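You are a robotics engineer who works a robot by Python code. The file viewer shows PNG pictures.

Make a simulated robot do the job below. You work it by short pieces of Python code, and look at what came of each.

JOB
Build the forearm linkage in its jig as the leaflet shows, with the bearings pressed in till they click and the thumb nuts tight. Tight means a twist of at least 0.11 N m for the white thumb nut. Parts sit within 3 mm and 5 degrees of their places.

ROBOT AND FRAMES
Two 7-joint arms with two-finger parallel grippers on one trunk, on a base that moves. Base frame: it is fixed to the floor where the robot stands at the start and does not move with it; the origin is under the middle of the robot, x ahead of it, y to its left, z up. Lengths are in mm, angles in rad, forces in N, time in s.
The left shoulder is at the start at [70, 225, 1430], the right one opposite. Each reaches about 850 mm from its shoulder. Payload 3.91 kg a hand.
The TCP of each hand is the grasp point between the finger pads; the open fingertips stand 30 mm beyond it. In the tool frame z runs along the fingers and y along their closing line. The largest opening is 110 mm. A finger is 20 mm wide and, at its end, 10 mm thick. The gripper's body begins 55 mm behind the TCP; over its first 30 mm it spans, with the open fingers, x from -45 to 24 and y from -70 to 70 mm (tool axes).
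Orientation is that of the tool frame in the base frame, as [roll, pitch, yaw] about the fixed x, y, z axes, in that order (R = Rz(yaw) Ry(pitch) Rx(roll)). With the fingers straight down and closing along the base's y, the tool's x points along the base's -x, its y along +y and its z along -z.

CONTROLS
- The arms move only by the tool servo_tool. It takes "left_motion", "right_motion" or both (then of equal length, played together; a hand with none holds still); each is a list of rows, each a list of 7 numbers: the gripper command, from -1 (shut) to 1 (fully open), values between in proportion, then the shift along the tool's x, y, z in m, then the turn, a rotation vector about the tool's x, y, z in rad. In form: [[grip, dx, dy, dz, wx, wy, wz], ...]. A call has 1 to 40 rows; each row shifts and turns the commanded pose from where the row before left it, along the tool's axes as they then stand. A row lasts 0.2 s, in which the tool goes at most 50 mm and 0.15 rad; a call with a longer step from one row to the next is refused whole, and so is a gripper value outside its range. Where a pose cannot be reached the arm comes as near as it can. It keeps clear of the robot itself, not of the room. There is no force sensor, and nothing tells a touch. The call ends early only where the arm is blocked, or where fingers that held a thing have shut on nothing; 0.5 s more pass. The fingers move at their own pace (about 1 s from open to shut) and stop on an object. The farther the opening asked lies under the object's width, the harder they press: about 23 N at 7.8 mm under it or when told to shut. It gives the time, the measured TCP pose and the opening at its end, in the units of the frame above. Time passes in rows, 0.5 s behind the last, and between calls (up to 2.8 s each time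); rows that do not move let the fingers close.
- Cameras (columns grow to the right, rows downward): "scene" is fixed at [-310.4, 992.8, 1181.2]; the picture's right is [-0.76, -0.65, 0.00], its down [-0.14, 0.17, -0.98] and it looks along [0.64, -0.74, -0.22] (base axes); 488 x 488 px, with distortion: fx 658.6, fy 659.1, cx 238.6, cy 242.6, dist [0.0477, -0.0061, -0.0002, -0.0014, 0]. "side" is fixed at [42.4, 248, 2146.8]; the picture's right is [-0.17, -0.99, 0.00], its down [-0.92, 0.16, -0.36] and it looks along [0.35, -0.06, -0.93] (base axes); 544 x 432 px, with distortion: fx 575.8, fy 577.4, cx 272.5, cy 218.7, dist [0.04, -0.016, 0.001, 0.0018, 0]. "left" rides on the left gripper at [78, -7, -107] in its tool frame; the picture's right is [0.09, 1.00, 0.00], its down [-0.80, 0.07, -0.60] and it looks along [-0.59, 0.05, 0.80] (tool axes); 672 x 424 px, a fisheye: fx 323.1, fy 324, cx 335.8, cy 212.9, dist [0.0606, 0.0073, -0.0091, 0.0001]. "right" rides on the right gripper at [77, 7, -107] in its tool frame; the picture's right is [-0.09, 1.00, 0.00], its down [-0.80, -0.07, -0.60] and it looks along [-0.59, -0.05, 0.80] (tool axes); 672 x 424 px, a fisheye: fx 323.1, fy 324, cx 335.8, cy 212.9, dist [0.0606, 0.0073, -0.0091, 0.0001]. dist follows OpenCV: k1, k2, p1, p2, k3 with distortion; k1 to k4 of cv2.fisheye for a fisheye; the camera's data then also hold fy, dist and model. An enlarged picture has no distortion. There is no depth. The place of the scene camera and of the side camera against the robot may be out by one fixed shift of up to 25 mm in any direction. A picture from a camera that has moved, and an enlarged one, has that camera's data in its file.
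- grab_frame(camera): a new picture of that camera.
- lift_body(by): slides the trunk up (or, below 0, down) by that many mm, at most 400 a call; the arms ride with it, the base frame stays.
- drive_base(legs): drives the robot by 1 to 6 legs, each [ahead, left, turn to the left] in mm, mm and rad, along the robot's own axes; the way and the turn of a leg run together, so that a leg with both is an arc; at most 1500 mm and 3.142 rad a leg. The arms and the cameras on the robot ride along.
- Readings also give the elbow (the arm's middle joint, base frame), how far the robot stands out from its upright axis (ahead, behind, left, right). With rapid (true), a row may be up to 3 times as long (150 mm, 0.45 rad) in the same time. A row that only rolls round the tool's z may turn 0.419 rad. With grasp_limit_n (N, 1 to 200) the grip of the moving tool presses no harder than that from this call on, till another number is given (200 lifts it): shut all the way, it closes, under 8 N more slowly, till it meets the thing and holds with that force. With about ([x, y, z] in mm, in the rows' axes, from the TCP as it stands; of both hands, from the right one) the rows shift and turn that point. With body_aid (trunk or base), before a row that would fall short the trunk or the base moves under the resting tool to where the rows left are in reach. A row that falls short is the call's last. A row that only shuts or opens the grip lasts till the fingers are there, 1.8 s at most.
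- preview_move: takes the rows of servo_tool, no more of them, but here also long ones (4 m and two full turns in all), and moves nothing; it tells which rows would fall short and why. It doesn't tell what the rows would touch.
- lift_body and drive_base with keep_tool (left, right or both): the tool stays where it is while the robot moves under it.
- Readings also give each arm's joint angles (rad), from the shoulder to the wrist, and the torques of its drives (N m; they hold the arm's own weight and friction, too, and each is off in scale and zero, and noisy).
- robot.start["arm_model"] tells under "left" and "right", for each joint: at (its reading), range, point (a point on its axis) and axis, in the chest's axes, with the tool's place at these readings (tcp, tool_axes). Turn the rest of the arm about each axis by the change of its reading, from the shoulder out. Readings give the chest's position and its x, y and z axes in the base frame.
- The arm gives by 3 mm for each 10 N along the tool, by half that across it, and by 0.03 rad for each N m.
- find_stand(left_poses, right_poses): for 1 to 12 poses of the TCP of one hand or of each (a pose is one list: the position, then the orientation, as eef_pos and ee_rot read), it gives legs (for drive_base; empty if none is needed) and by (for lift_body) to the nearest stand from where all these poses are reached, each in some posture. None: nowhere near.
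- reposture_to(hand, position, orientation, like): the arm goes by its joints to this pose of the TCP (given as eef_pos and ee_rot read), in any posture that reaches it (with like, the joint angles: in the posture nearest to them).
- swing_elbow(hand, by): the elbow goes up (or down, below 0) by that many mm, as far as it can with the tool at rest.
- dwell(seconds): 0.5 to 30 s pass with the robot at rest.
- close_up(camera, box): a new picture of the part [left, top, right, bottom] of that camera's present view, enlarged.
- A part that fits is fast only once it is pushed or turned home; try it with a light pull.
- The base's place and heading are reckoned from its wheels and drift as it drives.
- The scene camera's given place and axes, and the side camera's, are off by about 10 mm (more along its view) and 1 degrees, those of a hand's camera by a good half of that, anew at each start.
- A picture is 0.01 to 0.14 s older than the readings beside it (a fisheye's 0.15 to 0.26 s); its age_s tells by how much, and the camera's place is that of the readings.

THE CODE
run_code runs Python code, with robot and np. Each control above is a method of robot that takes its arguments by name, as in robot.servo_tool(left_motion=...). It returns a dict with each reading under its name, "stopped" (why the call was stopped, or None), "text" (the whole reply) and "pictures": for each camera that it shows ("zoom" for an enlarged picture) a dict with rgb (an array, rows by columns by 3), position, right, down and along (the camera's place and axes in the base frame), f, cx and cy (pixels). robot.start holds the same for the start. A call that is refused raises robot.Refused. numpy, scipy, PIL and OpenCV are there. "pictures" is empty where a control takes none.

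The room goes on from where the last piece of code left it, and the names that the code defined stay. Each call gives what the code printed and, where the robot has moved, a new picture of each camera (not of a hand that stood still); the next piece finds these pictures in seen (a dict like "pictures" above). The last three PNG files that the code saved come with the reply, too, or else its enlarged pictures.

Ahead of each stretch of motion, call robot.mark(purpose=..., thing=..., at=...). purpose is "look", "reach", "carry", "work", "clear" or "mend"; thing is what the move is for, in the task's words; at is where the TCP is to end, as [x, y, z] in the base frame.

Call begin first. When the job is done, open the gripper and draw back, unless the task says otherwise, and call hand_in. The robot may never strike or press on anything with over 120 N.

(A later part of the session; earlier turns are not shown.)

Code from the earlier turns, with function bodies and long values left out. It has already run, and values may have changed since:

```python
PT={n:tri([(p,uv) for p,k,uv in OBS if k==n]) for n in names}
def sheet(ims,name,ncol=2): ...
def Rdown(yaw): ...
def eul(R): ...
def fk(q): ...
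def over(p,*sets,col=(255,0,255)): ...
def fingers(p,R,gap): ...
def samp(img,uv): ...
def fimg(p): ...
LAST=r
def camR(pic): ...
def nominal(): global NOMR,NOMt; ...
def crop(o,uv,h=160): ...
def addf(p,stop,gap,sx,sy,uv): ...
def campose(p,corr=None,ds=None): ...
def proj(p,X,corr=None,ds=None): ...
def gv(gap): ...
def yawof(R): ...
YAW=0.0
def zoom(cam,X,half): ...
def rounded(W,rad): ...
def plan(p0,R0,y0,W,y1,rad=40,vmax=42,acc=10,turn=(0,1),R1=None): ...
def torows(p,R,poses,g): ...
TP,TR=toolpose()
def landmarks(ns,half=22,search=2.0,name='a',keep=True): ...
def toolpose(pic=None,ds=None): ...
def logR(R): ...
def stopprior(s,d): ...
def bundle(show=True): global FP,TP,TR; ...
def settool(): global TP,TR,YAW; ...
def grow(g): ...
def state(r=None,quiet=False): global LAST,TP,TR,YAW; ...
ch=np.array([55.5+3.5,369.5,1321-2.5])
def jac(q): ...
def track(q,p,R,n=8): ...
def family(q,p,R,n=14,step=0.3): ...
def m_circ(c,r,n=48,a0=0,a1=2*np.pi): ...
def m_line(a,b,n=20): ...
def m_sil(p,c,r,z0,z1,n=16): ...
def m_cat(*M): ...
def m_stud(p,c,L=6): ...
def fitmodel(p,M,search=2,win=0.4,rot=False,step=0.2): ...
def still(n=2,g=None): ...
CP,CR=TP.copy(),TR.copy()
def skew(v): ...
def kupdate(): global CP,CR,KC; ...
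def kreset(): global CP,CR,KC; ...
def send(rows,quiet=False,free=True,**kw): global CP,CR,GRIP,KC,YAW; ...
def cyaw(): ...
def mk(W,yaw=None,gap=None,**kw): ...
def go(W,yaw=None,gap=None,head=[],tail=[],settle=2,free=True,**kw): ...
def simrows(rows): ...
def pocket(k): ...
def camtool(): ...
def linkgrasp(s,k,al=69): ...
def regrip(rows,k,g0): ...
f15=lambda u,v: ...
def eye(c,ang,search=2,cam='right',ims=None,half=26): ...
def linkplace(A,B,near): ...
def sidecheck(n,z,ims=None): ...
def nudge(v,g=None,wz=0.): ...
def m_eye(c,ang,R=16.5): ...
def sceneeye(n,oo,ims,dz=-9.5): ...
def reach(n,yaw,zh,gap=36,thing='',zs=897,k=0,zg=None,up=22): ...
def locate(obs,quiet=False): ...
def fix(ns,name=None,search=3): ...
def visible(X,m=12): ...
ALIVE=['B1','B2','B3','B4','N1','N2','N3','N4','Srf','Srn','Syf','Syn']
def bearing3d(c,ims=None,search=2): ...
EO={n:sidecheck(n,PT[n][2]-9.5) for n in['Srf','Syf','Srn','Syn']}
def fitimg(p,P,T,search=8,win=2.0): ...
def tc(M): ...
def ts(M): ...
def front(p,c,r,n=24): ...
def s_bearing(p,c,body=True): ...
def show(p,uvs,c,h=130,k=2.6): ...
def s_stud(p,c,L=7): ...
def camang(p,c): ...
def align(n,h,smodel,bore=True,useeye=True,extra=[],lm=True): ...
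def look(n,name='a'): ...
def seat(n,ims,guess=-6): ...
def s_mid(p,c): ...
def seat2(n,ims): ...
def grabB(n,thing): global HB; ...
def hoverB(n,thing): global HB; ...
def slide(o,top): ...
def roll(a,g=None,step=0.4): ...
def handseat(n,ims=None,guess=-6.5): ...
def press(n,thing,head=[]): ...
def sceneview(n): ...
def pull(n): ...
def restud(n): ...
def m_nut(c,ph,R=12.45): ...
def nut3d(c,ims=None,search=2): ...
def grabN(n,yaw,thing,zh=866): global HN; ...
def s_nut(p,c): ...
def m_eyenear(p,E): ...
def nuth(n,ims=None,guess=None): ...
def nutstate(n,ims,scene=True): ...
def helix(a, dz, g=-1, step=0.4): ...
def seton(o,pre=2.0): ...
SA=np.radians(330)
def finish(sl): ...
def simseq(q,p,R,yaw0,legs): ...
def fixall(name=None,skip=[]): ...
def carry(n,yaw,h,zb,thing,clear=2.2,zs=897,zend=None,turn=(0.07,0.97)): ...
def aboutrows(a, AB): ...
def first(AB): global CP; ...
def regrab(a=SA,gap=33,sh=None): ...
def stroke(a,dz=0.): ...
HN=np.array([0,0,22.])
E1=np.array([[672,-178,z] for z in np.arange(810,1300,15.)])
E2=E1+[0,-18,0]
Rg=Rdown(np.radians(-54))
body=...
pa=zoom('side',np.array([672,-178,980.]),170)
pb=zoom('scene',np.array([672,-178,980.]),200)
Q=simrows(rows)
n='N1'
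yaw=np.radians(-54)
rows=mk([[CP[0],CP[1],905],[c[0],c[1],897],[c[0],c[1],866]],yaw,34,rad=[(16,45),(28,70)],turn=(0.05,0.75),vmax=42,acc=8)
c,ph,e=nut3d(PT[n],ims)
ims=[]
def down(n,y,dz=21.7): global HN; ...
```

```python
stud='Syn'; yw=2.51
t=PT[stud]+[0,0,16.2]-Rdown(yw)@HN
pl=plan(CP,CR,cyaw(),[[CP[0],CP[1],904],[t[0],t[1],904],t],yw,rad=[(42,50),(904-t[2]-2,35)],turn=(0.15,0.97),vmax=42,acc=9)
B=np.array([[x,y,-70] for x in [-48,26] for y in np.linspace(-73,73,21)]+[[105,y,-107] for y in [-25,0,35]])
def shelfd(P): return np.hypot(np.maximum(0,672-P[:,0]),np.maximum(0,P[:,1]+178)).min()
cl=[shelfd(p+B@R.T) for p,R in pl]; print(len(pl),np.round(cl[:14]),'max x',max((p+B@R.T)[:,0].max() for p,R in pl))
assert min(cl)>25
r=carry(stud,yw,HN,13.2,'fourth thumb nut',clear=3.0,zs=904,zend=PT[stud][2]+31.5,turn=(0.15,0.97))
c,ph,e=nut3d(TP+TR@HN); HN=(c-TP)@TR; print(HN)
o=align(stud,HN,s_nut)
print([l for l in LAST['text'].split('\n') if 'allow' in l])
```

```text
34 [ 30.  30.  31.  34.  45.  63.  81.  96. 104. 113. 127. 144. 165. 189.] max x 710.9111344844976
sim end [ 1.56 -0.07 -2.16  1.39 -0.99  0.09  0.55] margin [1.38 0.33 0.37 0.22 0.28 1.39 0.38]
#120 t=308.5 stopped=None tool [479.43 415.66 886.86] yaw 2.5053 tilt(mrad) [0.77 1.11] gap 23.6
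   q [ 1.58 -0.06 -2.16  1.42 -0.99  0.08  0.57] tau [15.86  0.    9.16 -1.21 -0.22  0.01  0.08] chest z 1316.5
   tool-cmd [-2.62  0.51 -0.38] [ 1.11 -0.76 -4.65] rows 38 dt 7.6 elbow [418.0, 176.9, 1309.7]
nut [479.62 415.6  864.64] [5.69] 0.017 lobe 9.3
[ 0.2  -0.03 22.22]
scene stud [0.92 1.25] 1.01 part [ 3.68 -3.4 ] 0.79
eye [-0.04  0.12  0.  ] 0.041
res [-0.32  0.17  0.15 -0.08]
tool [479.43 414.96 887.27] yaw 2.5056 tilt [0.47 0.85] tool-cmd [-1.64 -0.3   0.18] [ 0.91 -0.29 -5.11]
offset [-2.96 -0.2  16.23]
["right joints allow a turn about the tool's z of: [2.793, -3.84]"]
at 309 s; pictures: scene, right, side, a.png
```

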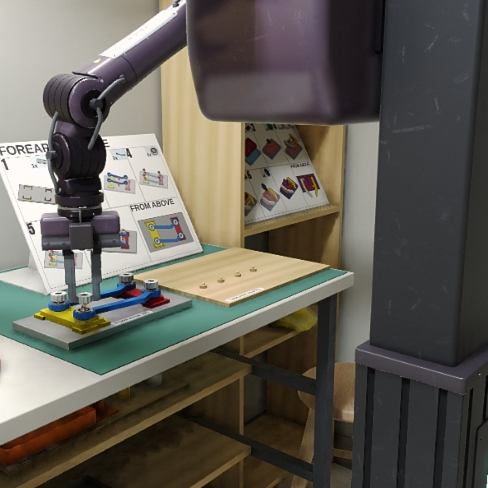

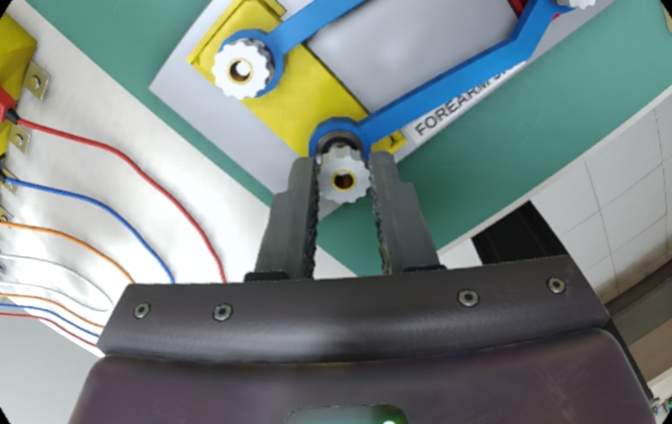

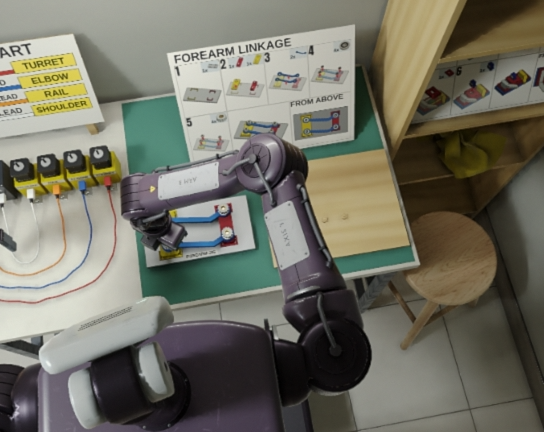

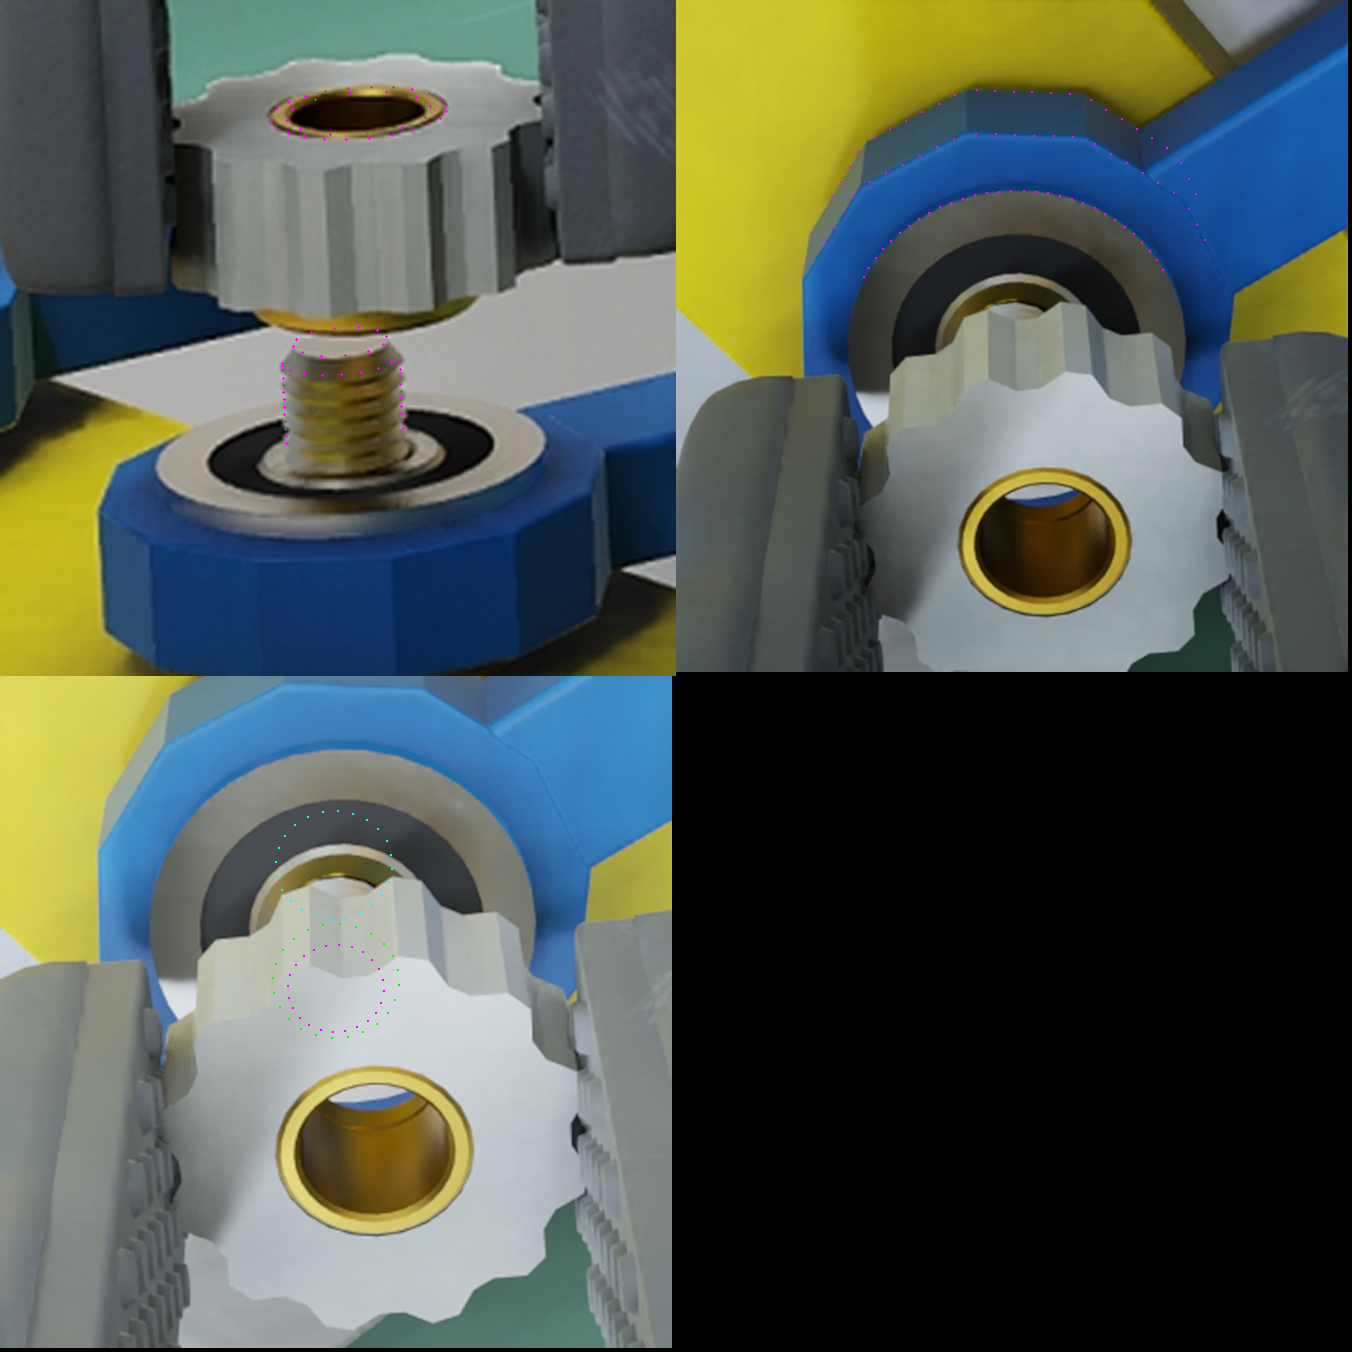

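```python
r=send(nudge(np.r_[-o[:2]*.5,-0.8])+nudge(np.r_[-o[:2]*.3,-1.2])+still(3),free=False)
o=align(stud,HN,s_nut)
```

```text
#121 t=309.6 stopped=None tool [481.86 415.56 885.55] yaw 2.5062 tilt(mrad) [0.71 0.67] gap 23.6
   q [ 1.57 -0.06 -2.16  1.41 -0.98  0.09  0.56] tau [16.09 -0.38  9.16 -1.81 -0.15  0.06 -0.01] chest z 1316.5
   tool-cmd [-1.57  0.14  0.45] [ 0.73 -0.54 -4.59] rows 5 dt 1.1 elbow [419.5, 181.0, 1306.4]
scene stud [0.91 2.87] 0.78 part [3.43 1.15] 0.89
eye [-0.8   0.65  0.  ] 0.037
res [-0.19 -0.04  0.12 -0.52]
tool [481.82 414.95 885.21] yaw 2.5059 tilt [0.65 0.43] tool-cmd [-1.61 -0.47  0.11] [ 0.49 -0.47 -4.81]
offset [-0.56 -0.22 14.16]
at 310 s; pictures: scene, side, a.png
```

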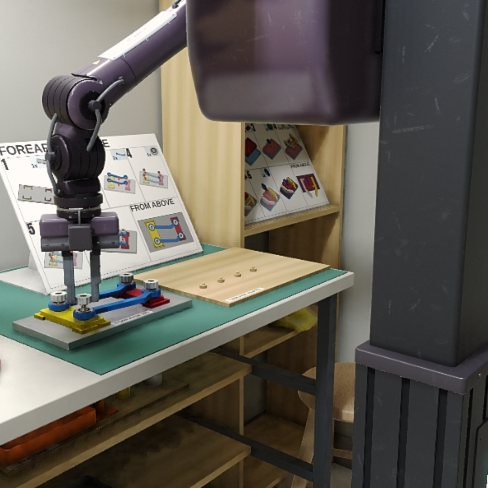

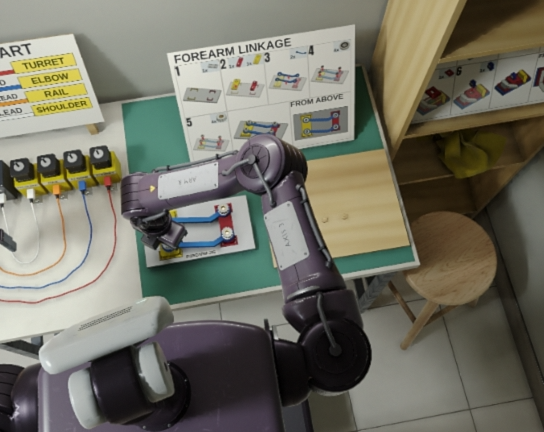

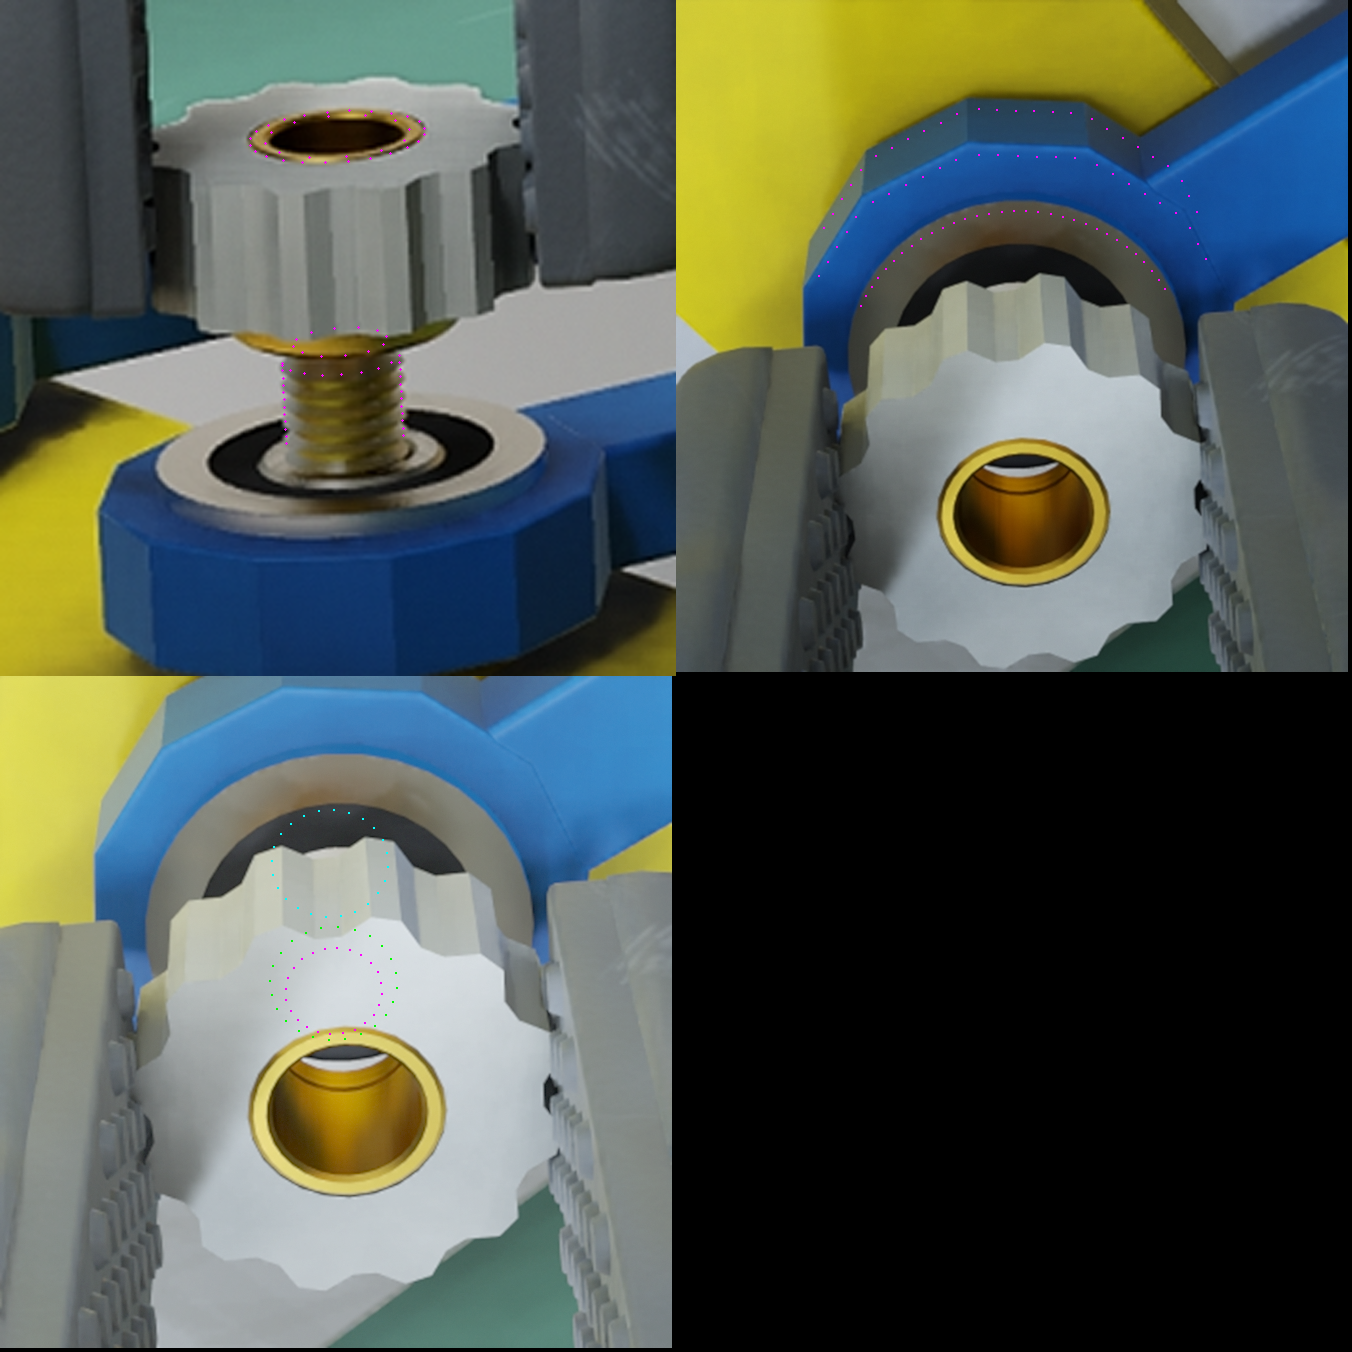

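```python
o[:2]=[-0.1,-0.2]
r=seton(o,2.0)
ims=[]; h,sl=nutstate(stud,ims)
if h<9.9:
    robot.mark(purpose='work',thing='fourth thumb nut',at=[float(PT[stud][0]),float(PT[stud][1]),float(CP[2]-3.5)])
    r=send(stroke(np.radians(150)),free=False,grasp_limit_n=12)
    h,sl=nutstate(stud,ims)
sheet(ims,'a'); print([l for l in LAST['text'].split('\n') if 'allow' in l])
```

```text
#122 t=310.9 stopped=None tool [483.34 416.1  880.5 ] yaw 2.5054 tilt(mrad) [-0.86  0.98] gap 23.6
   q [ 1.56 -0.07 -2.17  1.4  -0.98  0.09  0.56] tau [13.96 -1.22  8.66 -1.14 -0.39  0.03  0.09] chest z 1316.6
   tool-cmd [-0.17  0.52  2.07] [ 1.04  1.04 -5.39] rows 6 dt 1.3 elbow [418.5, 180.9, 1303.4]
nut top - stud top [-0.07 -0.09  9.55] 0.71
nut [483.51 416.03 858.28] [5.7] 0.014 lobe 9.4
in hand [ 0.21 -0.03 22.22] lobe phase 0.9 tau7 0.09
#123 t=312.8 stopped=None tool [483.54 415.39 880.33] yaw -0.1080 tilt(mrad) [-2.2  -1.22] gap 23.7
   q [ 1.22  0.06 -1.69  1.28 -1.33 -0.3   2.89] tau [15.33 -2.61  9.82  2.22 -0.29  0.14  0.05] chest z 1321.7
   tool-cmd [ 0.03 -0.19  1.89] [-1.16  2.38 -0.75] rows 7 dt 1.9 elbow [403.5, 146.9, 1217.3]
nut top - stud top [-0.35 -0.48  9.03] 0.86
nut [483.27 415.33 858.11] [5.69] 0.016 lobe 9.7
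in hand [ 0.22 -0.06 22.22] lobe phase 0.9 tau7 0.05
["right joints allow a turn about the tool's z of: [0.175, -6.283]"]
at 313 s; pictures: scene, right, side, a.png
```

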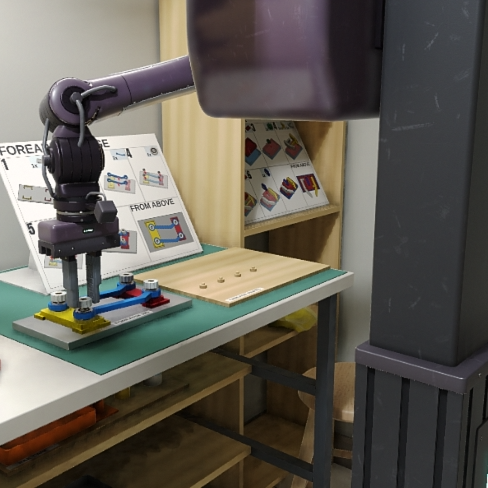

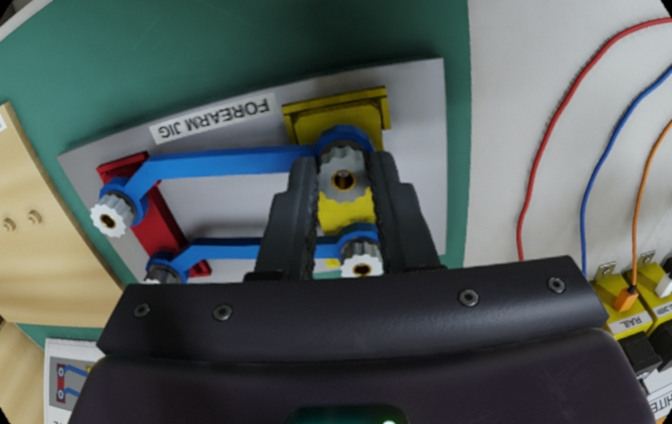

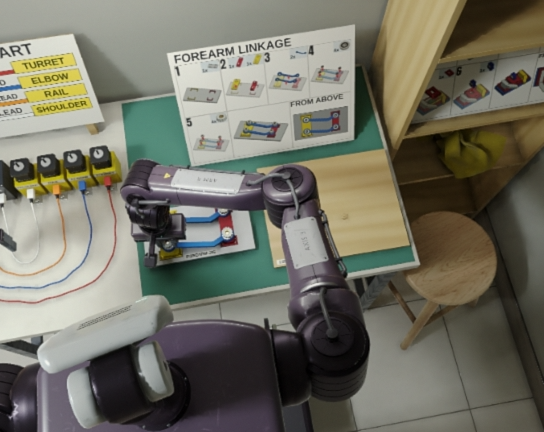

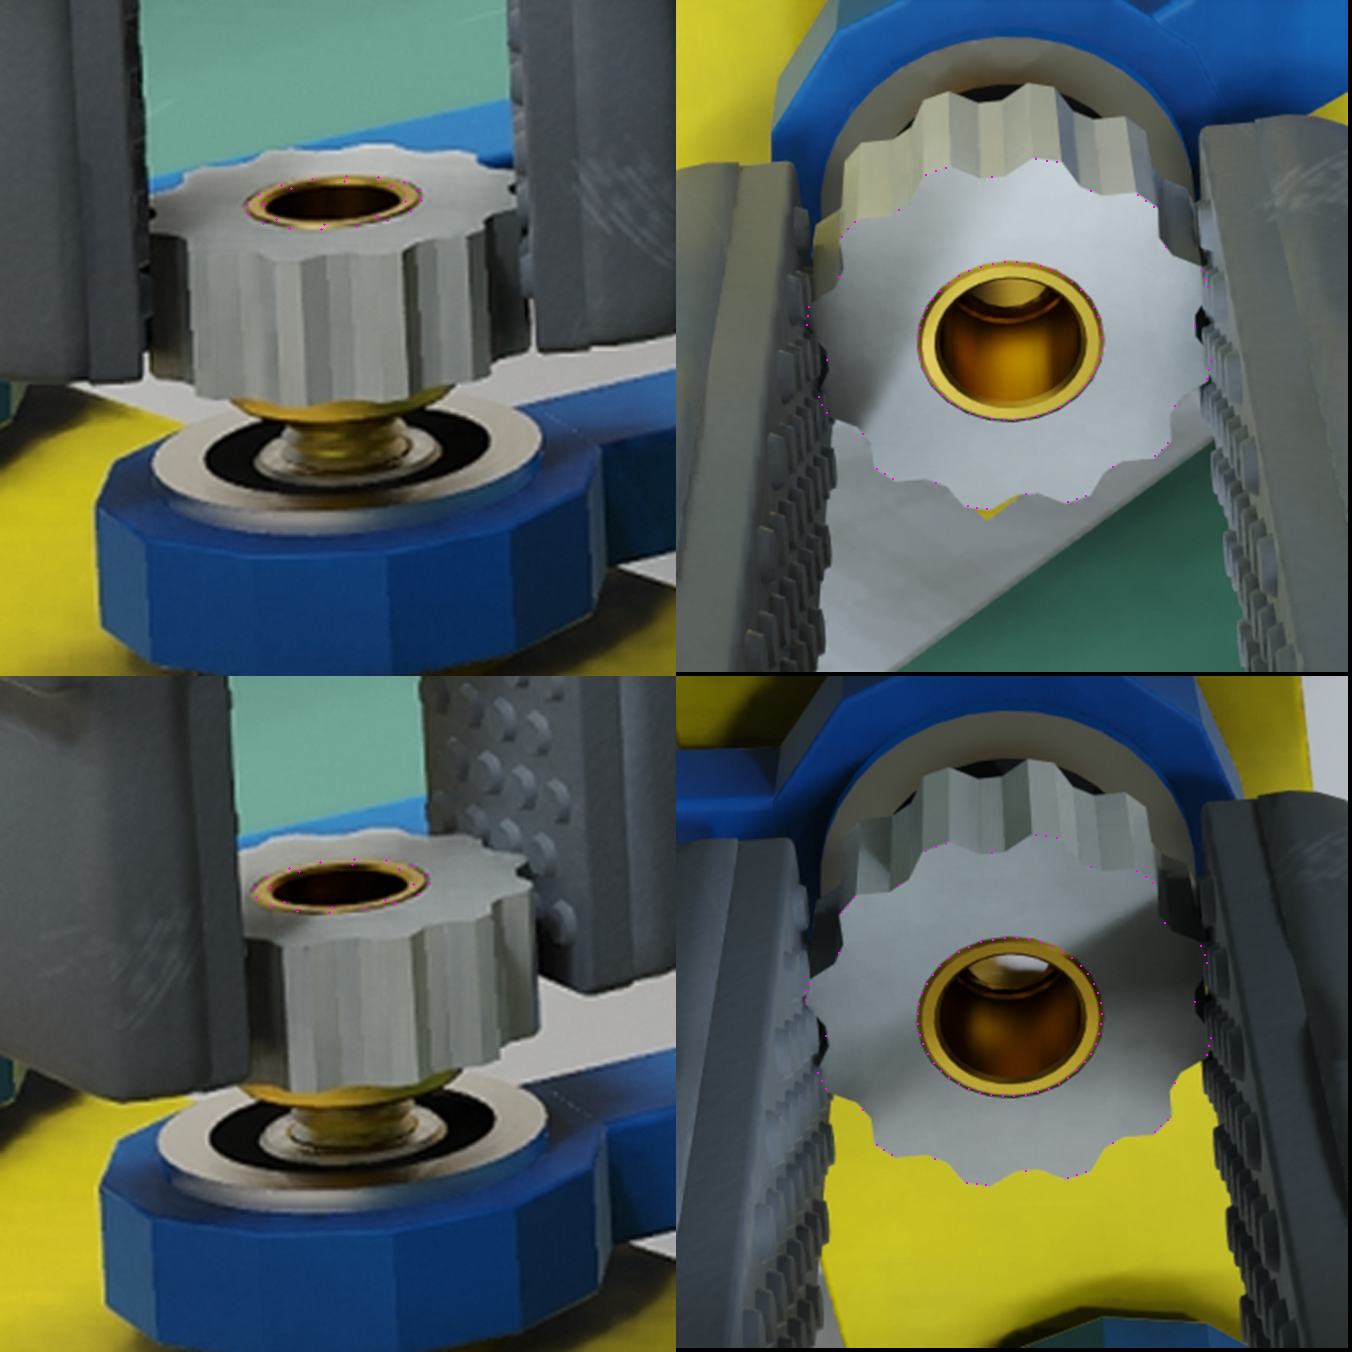

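```python
ims=[]; HN=np.array([0,0,21.3])
for k in range(2):
    r=send(regrab(SA,sh=[0.5,0,-0.6] if k==0 else None)+stroke(SA,1.4),free=False,grasp_limit_n=12)
    h,sl=nutstate(stud,ims)
    if not 23<LAST['right_finger_gap']<24.8 or h<6.0: break
sheet(ims,'a')
```

```text
#124 t=321.0 stopped=None tool [483.34 415.51 878.29] yaw -0.1110 tilt(mrad) [ 0.14 -4.46] gap 23.7
   q [ 1.19  0.05 -1.67  1.26 -1.34 -0.33  2.87] tau [14.07 -2.83  9.25  1.54  0.51 -0.09  0.08] chest z 1321.2
   tool-cmd [ 0.33 -0.13  0.66] [-4.39  0.03 -3.73] rows 32 dt 8.2 elbow [398.3, 145.2, 1212.2]
nut top - stud top [0.05 0.07 7.84] 0.74
nut [482.96 415.24 856.99] [5.52] 0.043 lobe 10.4
in hand [ 0.36 -0.22 21.3 ] lobe phase 1.8 tau7 0.08
#125 t=329.1 stopped=None tool [482.99 415.82 877.22] yaw -0.1120 tilt(mrad) [-0.78  0.27] gap 23.7
   q [ 1.2   0.05 -1.68  1.27 -1.33 -0.31  2.88] tau [15.89 -2.78 10.76  1.88  0.22 -0.04  0.01] chest z 1320.2
   tool-cmd [-0.03  0.19  0.99] [ 0.33  0.95 -4.75] rows 31 dt 8.1 elbow [398.5, 148.2, 1211.4]
nut top - stud top [0.12 0.16 6.72] 0.87
nut [482.8  415.62 855.92] [5.53] 0.042 lobe 11.6
in hand [ 0.15 -0.22 21.3 ] lobe phase 3.0 tau7 0.01
at 329 s; pictures: scene, side, a.png
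```

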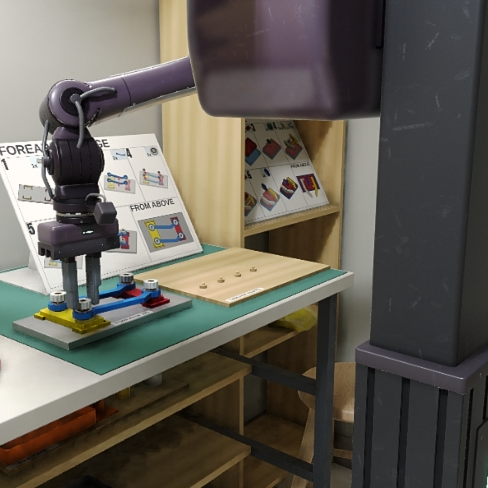

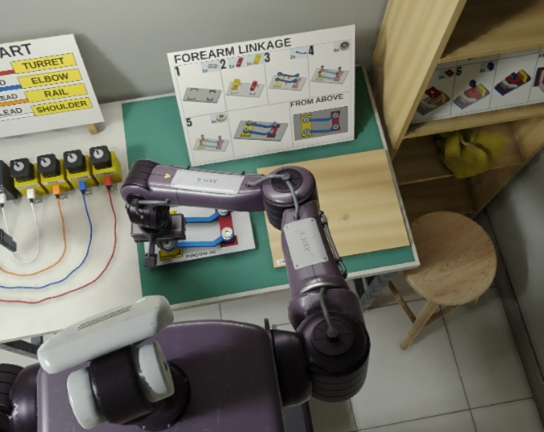

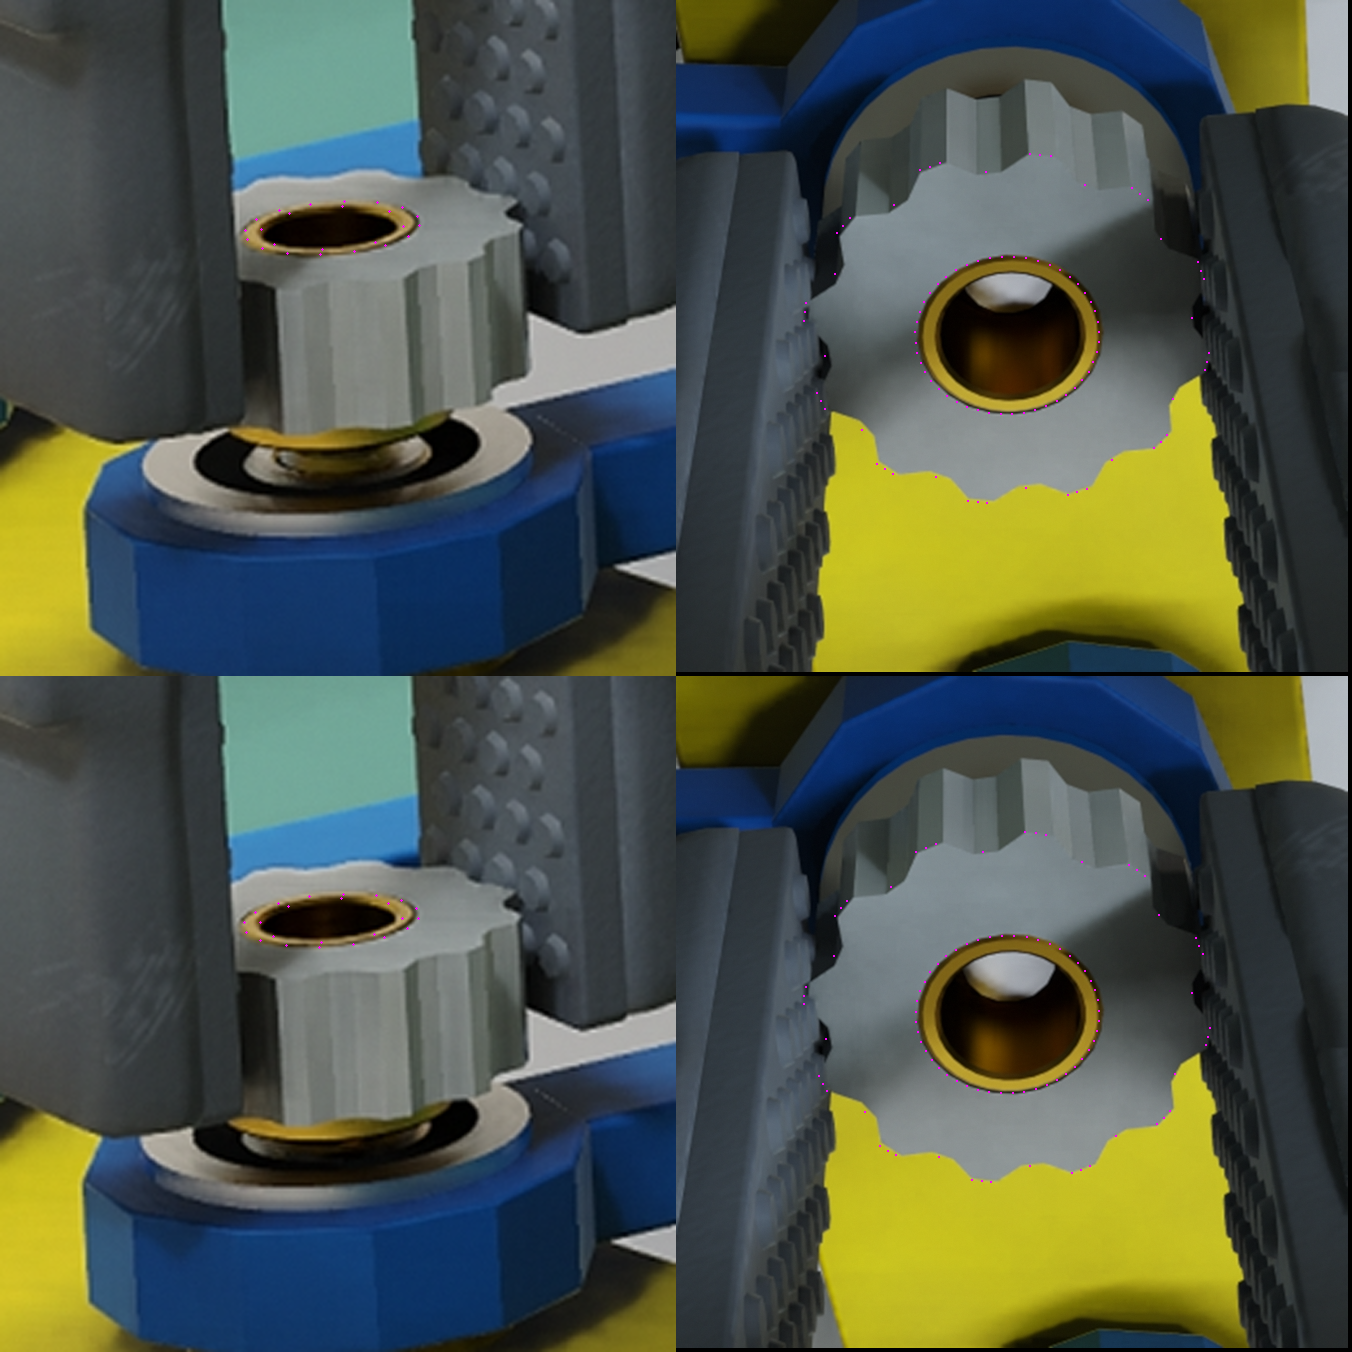

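```python
ims=[]
r=send(regrab(SA)+stroke(np.radians(262),1.4)+roll(np.radians(30),-1,step=0.27)+roll(np.radians(16),-1,step=0.15),free=False,grasp_limit_n=200)
h,sl=nutstate(stud,ims); sheet(ims,'a'); print('yaw lag mrad',(YAW-cyaw())*1000)
```

```text
#126 t=337.1 stopped=None tool [482.59 415.66 875.33] yaw 0.2823 tilt(mrad) [-1.16 -2.95] gap 23.5
   q [ 1.23  0.04 -1.73  1.27 -1.3  -0.27  2.5 ] tau [14.34 -3.1   9.71  0.97  0.    0.19  0.33] chest z 1320.5
   tool-cmd [-0.42  0.02  0.5 ] [-2.89  1.34  5.62] rows 32 dt 8.0 elbow [404.1, 148.2, 1217.4]
nut top - stud top [-0.06 -0.09  5.63] 0.69
nut [481.93 415.48 854.03] [5.57] 0.044 lobe 6.4
in hand [ 0.65  0.07 21.3 ] lobe phase 5.2 tau7 0.33
yaw lag mrad 5.619420958978438
at 337 s; pictures: scene, right, side, a.png
```

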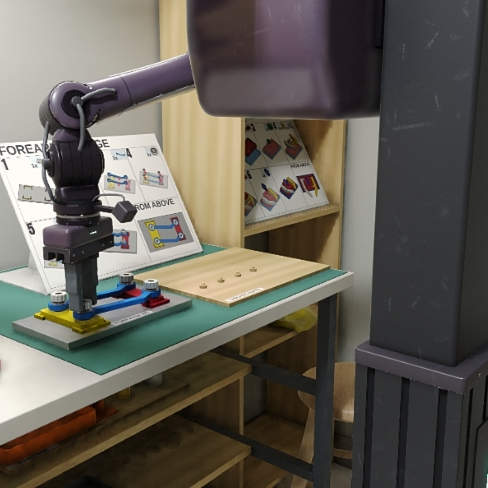

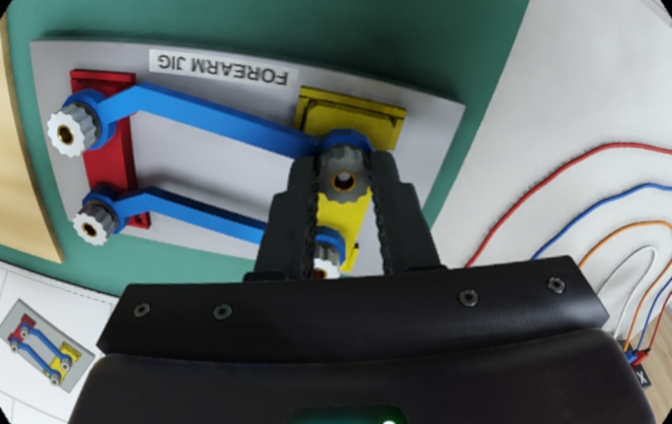

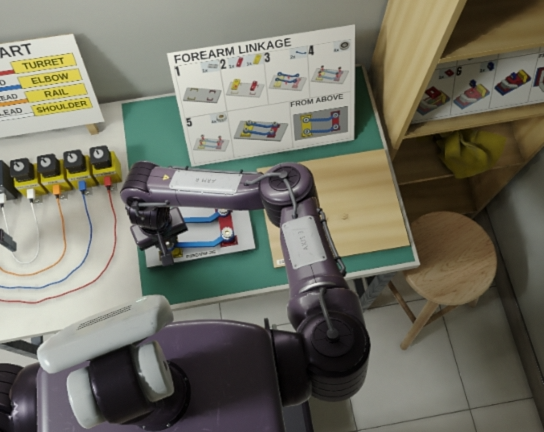

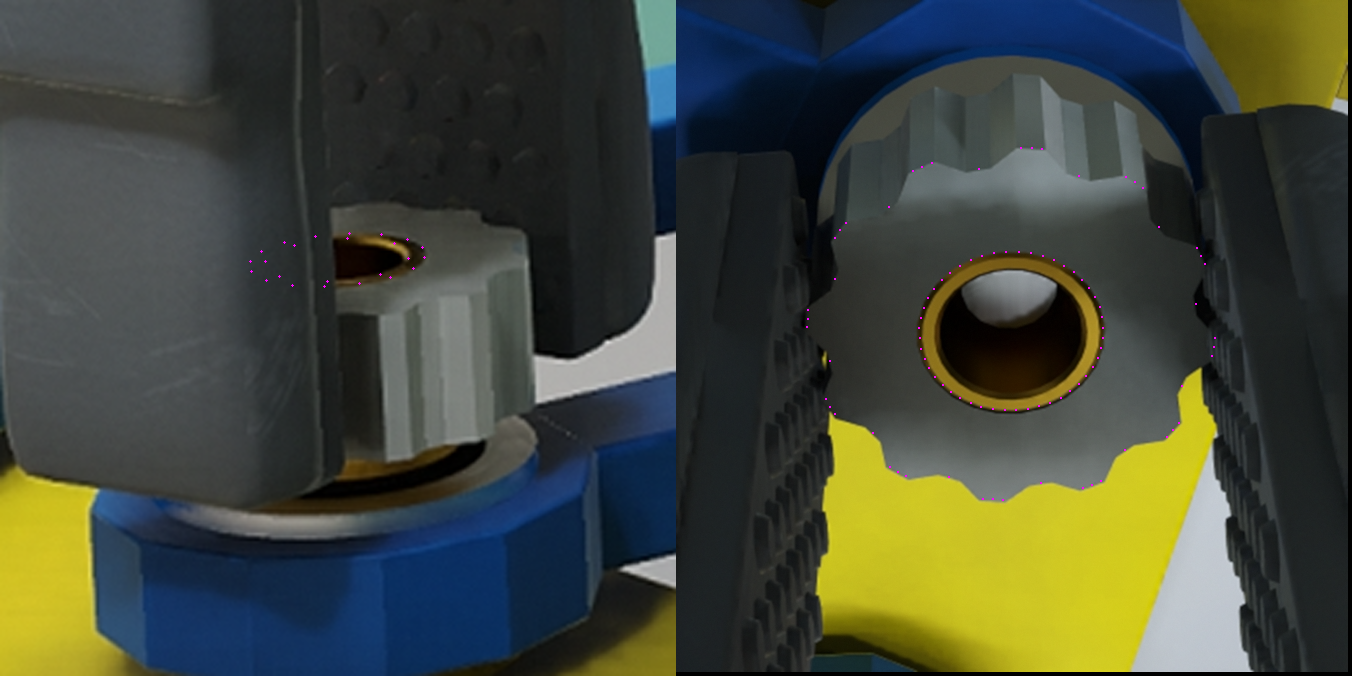

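```python
END=[440.,150.,985.]
robot.mark(purpose='clear',thing='fourth thumb nut',at=END)
rows=mk([[CP[0],CP[1],960],END],None,110,rad=[(45,70)],vmax=42,acc=10)
for w in rows[:2]: w[0]=gv(40)
simrows(rows); print(robot.preview_move(right_motion=rows)['text'])
r=send(grow(gv(40))+rows)
ims=[]
for k in ['Srn','Srf','Syf','Syn']: nuth(k,ims,guess=5.8)
sheet(ims,'a')
JC=np.array([515,346,830.])
sheet([zoom('side',JC,115)['rgb'],zoom('scene',JC,135)['rgb'],robot.close_up(camera='side',box=[225,90,360,160])['pictures']['zoom']['rgb'],robot.close_up(camera='scene',box=[0,130,200,300])['pictures']['zoom']['rgb']],'b')
```

```text
sim end [ 1.35  0.99 -1.57  2.06 -1.47 -0.19  2.35] margin [ 1.61  0.45  0.84  0.45 -0.03  1.74  0.36]
every row is in reach
#127 t=340.9 stopped=None tool [439.36 149.54 985.75] yaw 0.2745 tilt(mrad) [-3.85 -0.48] gap 109.9
   q [ 1.66  0.97 -1.92  2.09 -1.3  -0.1   2.4 ] tau [12.14 -1.1   9.81  0.38 -0.24  0.05  0.05] chest z 1321.0
   tool-cmd [-0.64 -0.46  0.75] [-0.48  3.85 -2.23] rows 14 dt 3.8 elbow [303.2, -94.7, 1327.0]
nut top - stud top [-0.14 -0.16  5.86] 0.49
nut top - stud top [-0.19 -0.23  5.73] 0.44
nut top - stud top [-0.16 -0.24  5.75] 0.56
nut top - stud top [-0.06 -0.08  5.65] 0.5
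at 341 s; pictures: scene, right, side, a.png, b.png
```

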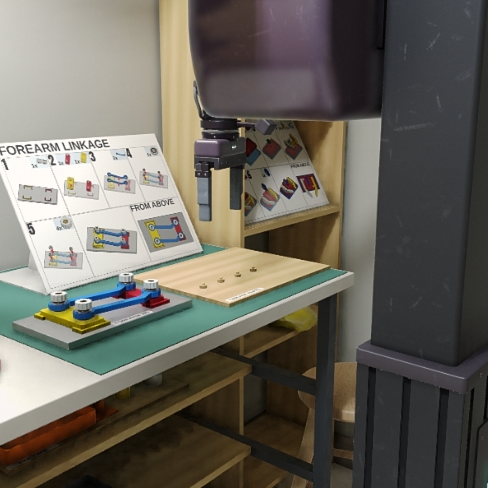

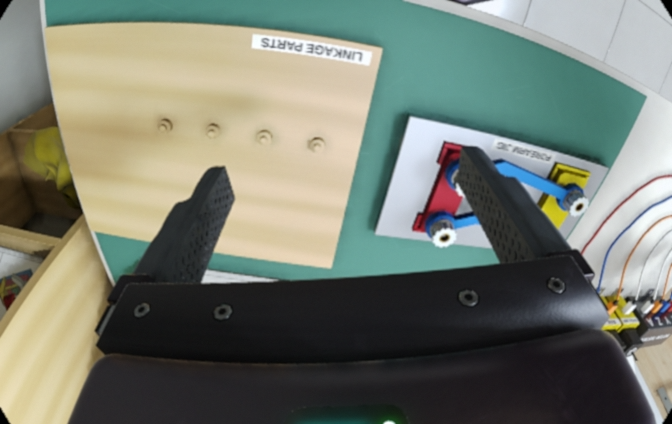

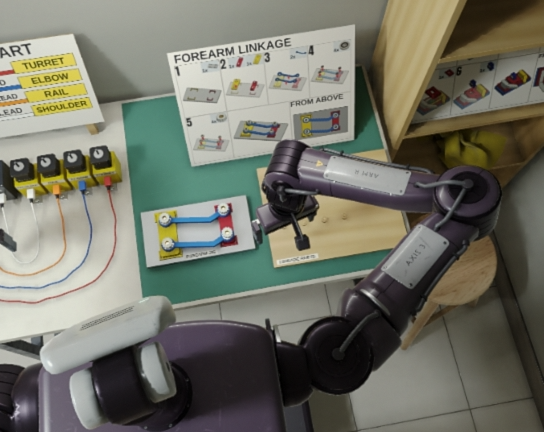

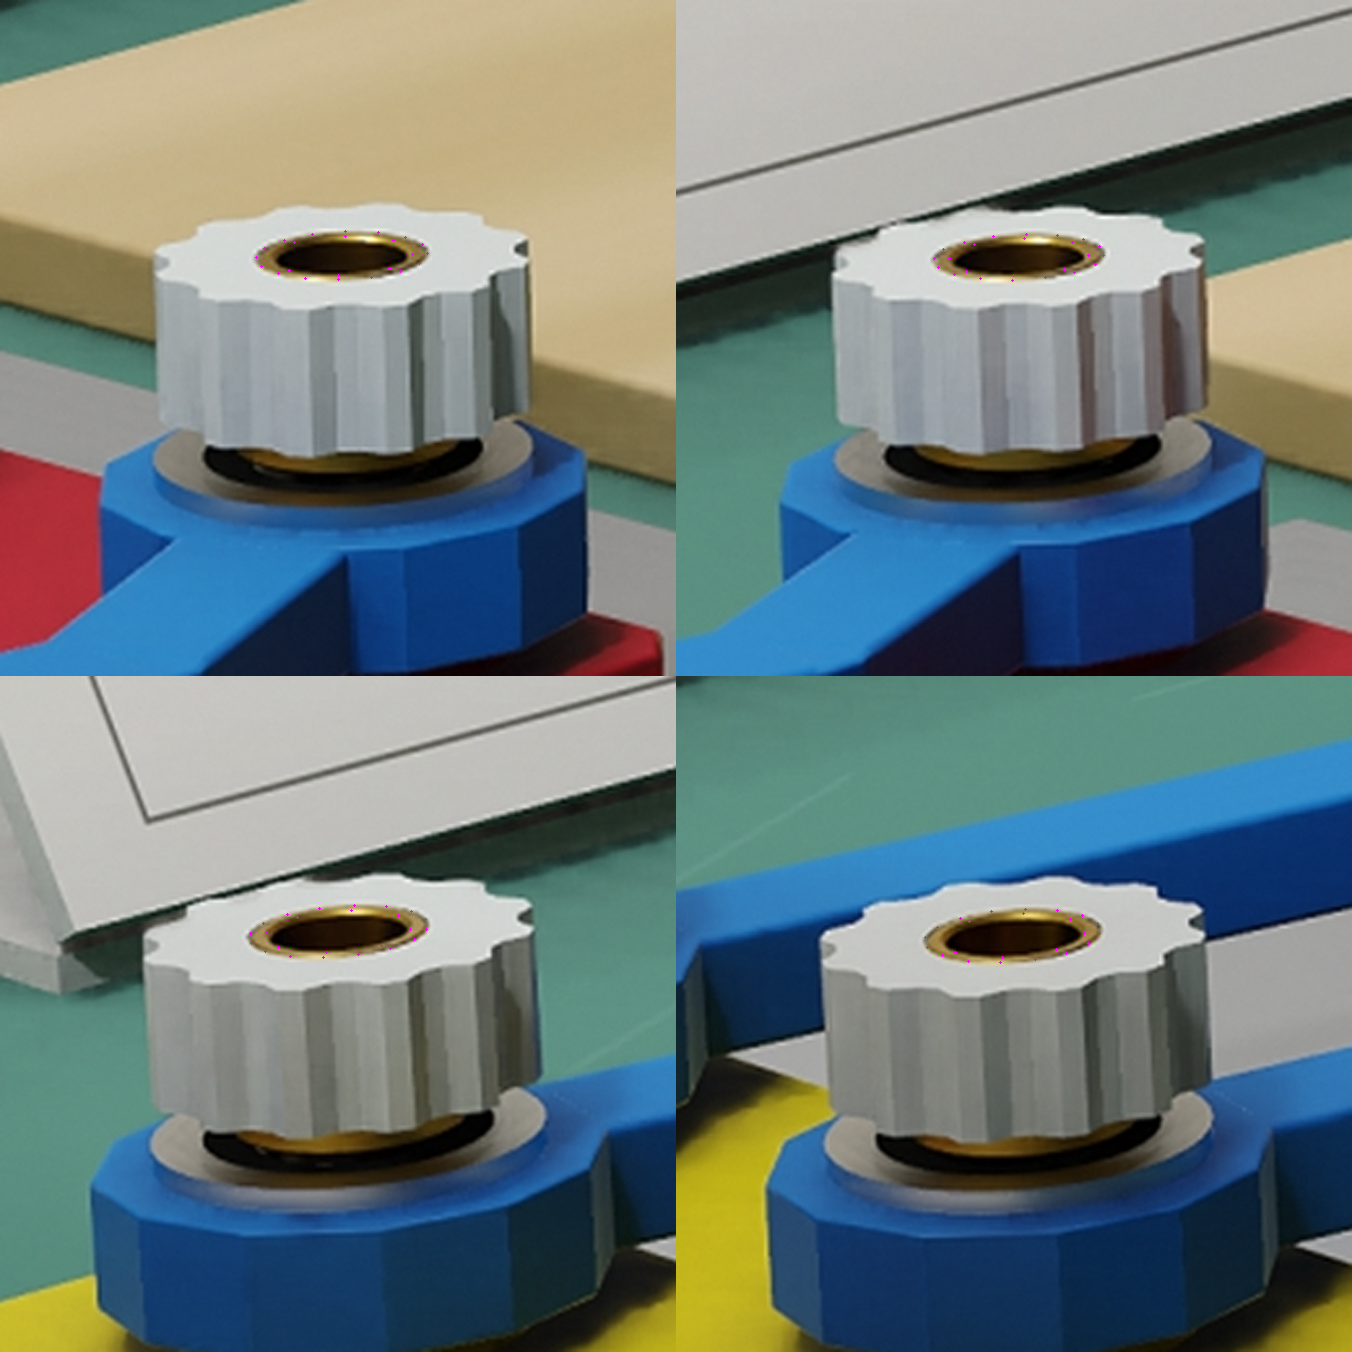

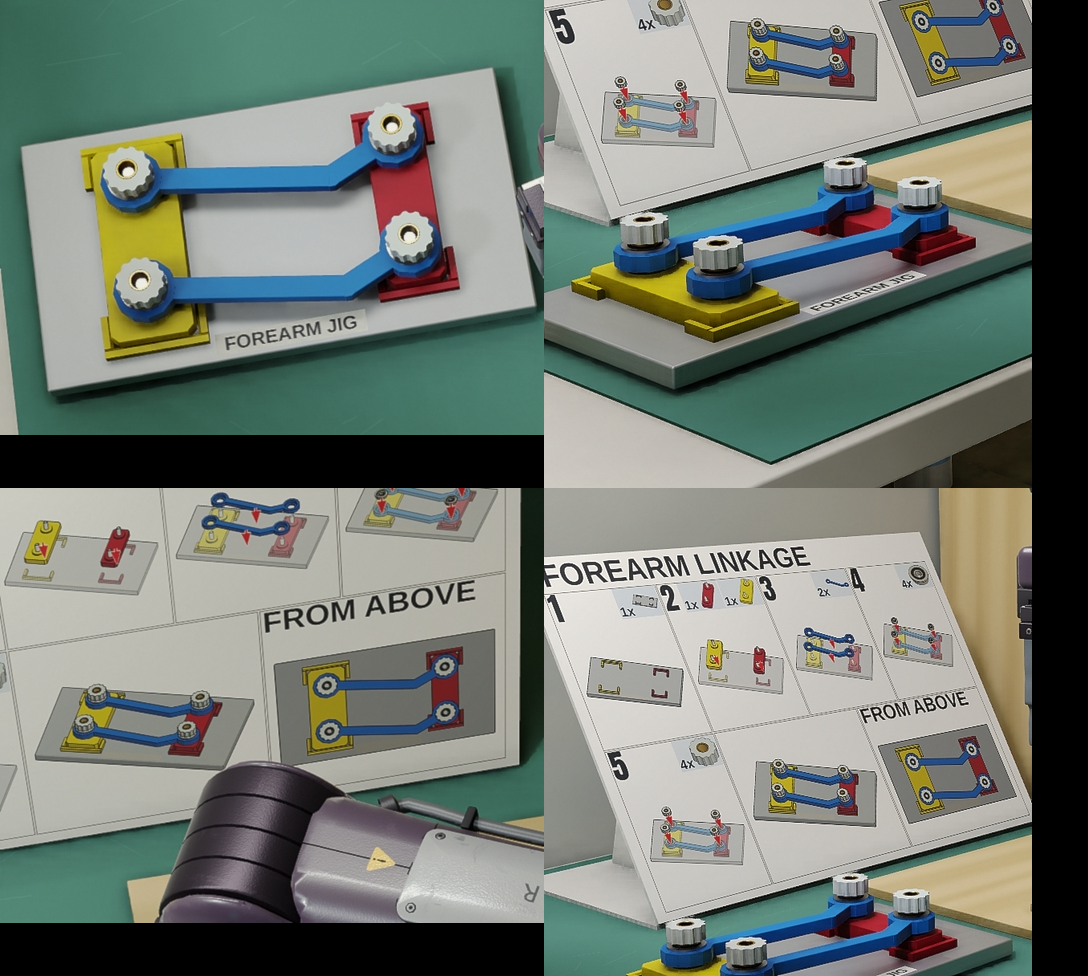

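```python
ims=[]
for cam in ['side','scene']:
    a=robot.start['pictures'][cam]['rgb']; b=robot.grab_frame(camera=cam)['pictures'][cam]['rgb']
    d=np.clip(np.abs(a.astype(int)-b.astype(int))*3,0,255).astype(np.uint8); ims+=[a,b,d]
sheet(ims,'a',3)
```

```text
at 341 s; pictures: a.png
```

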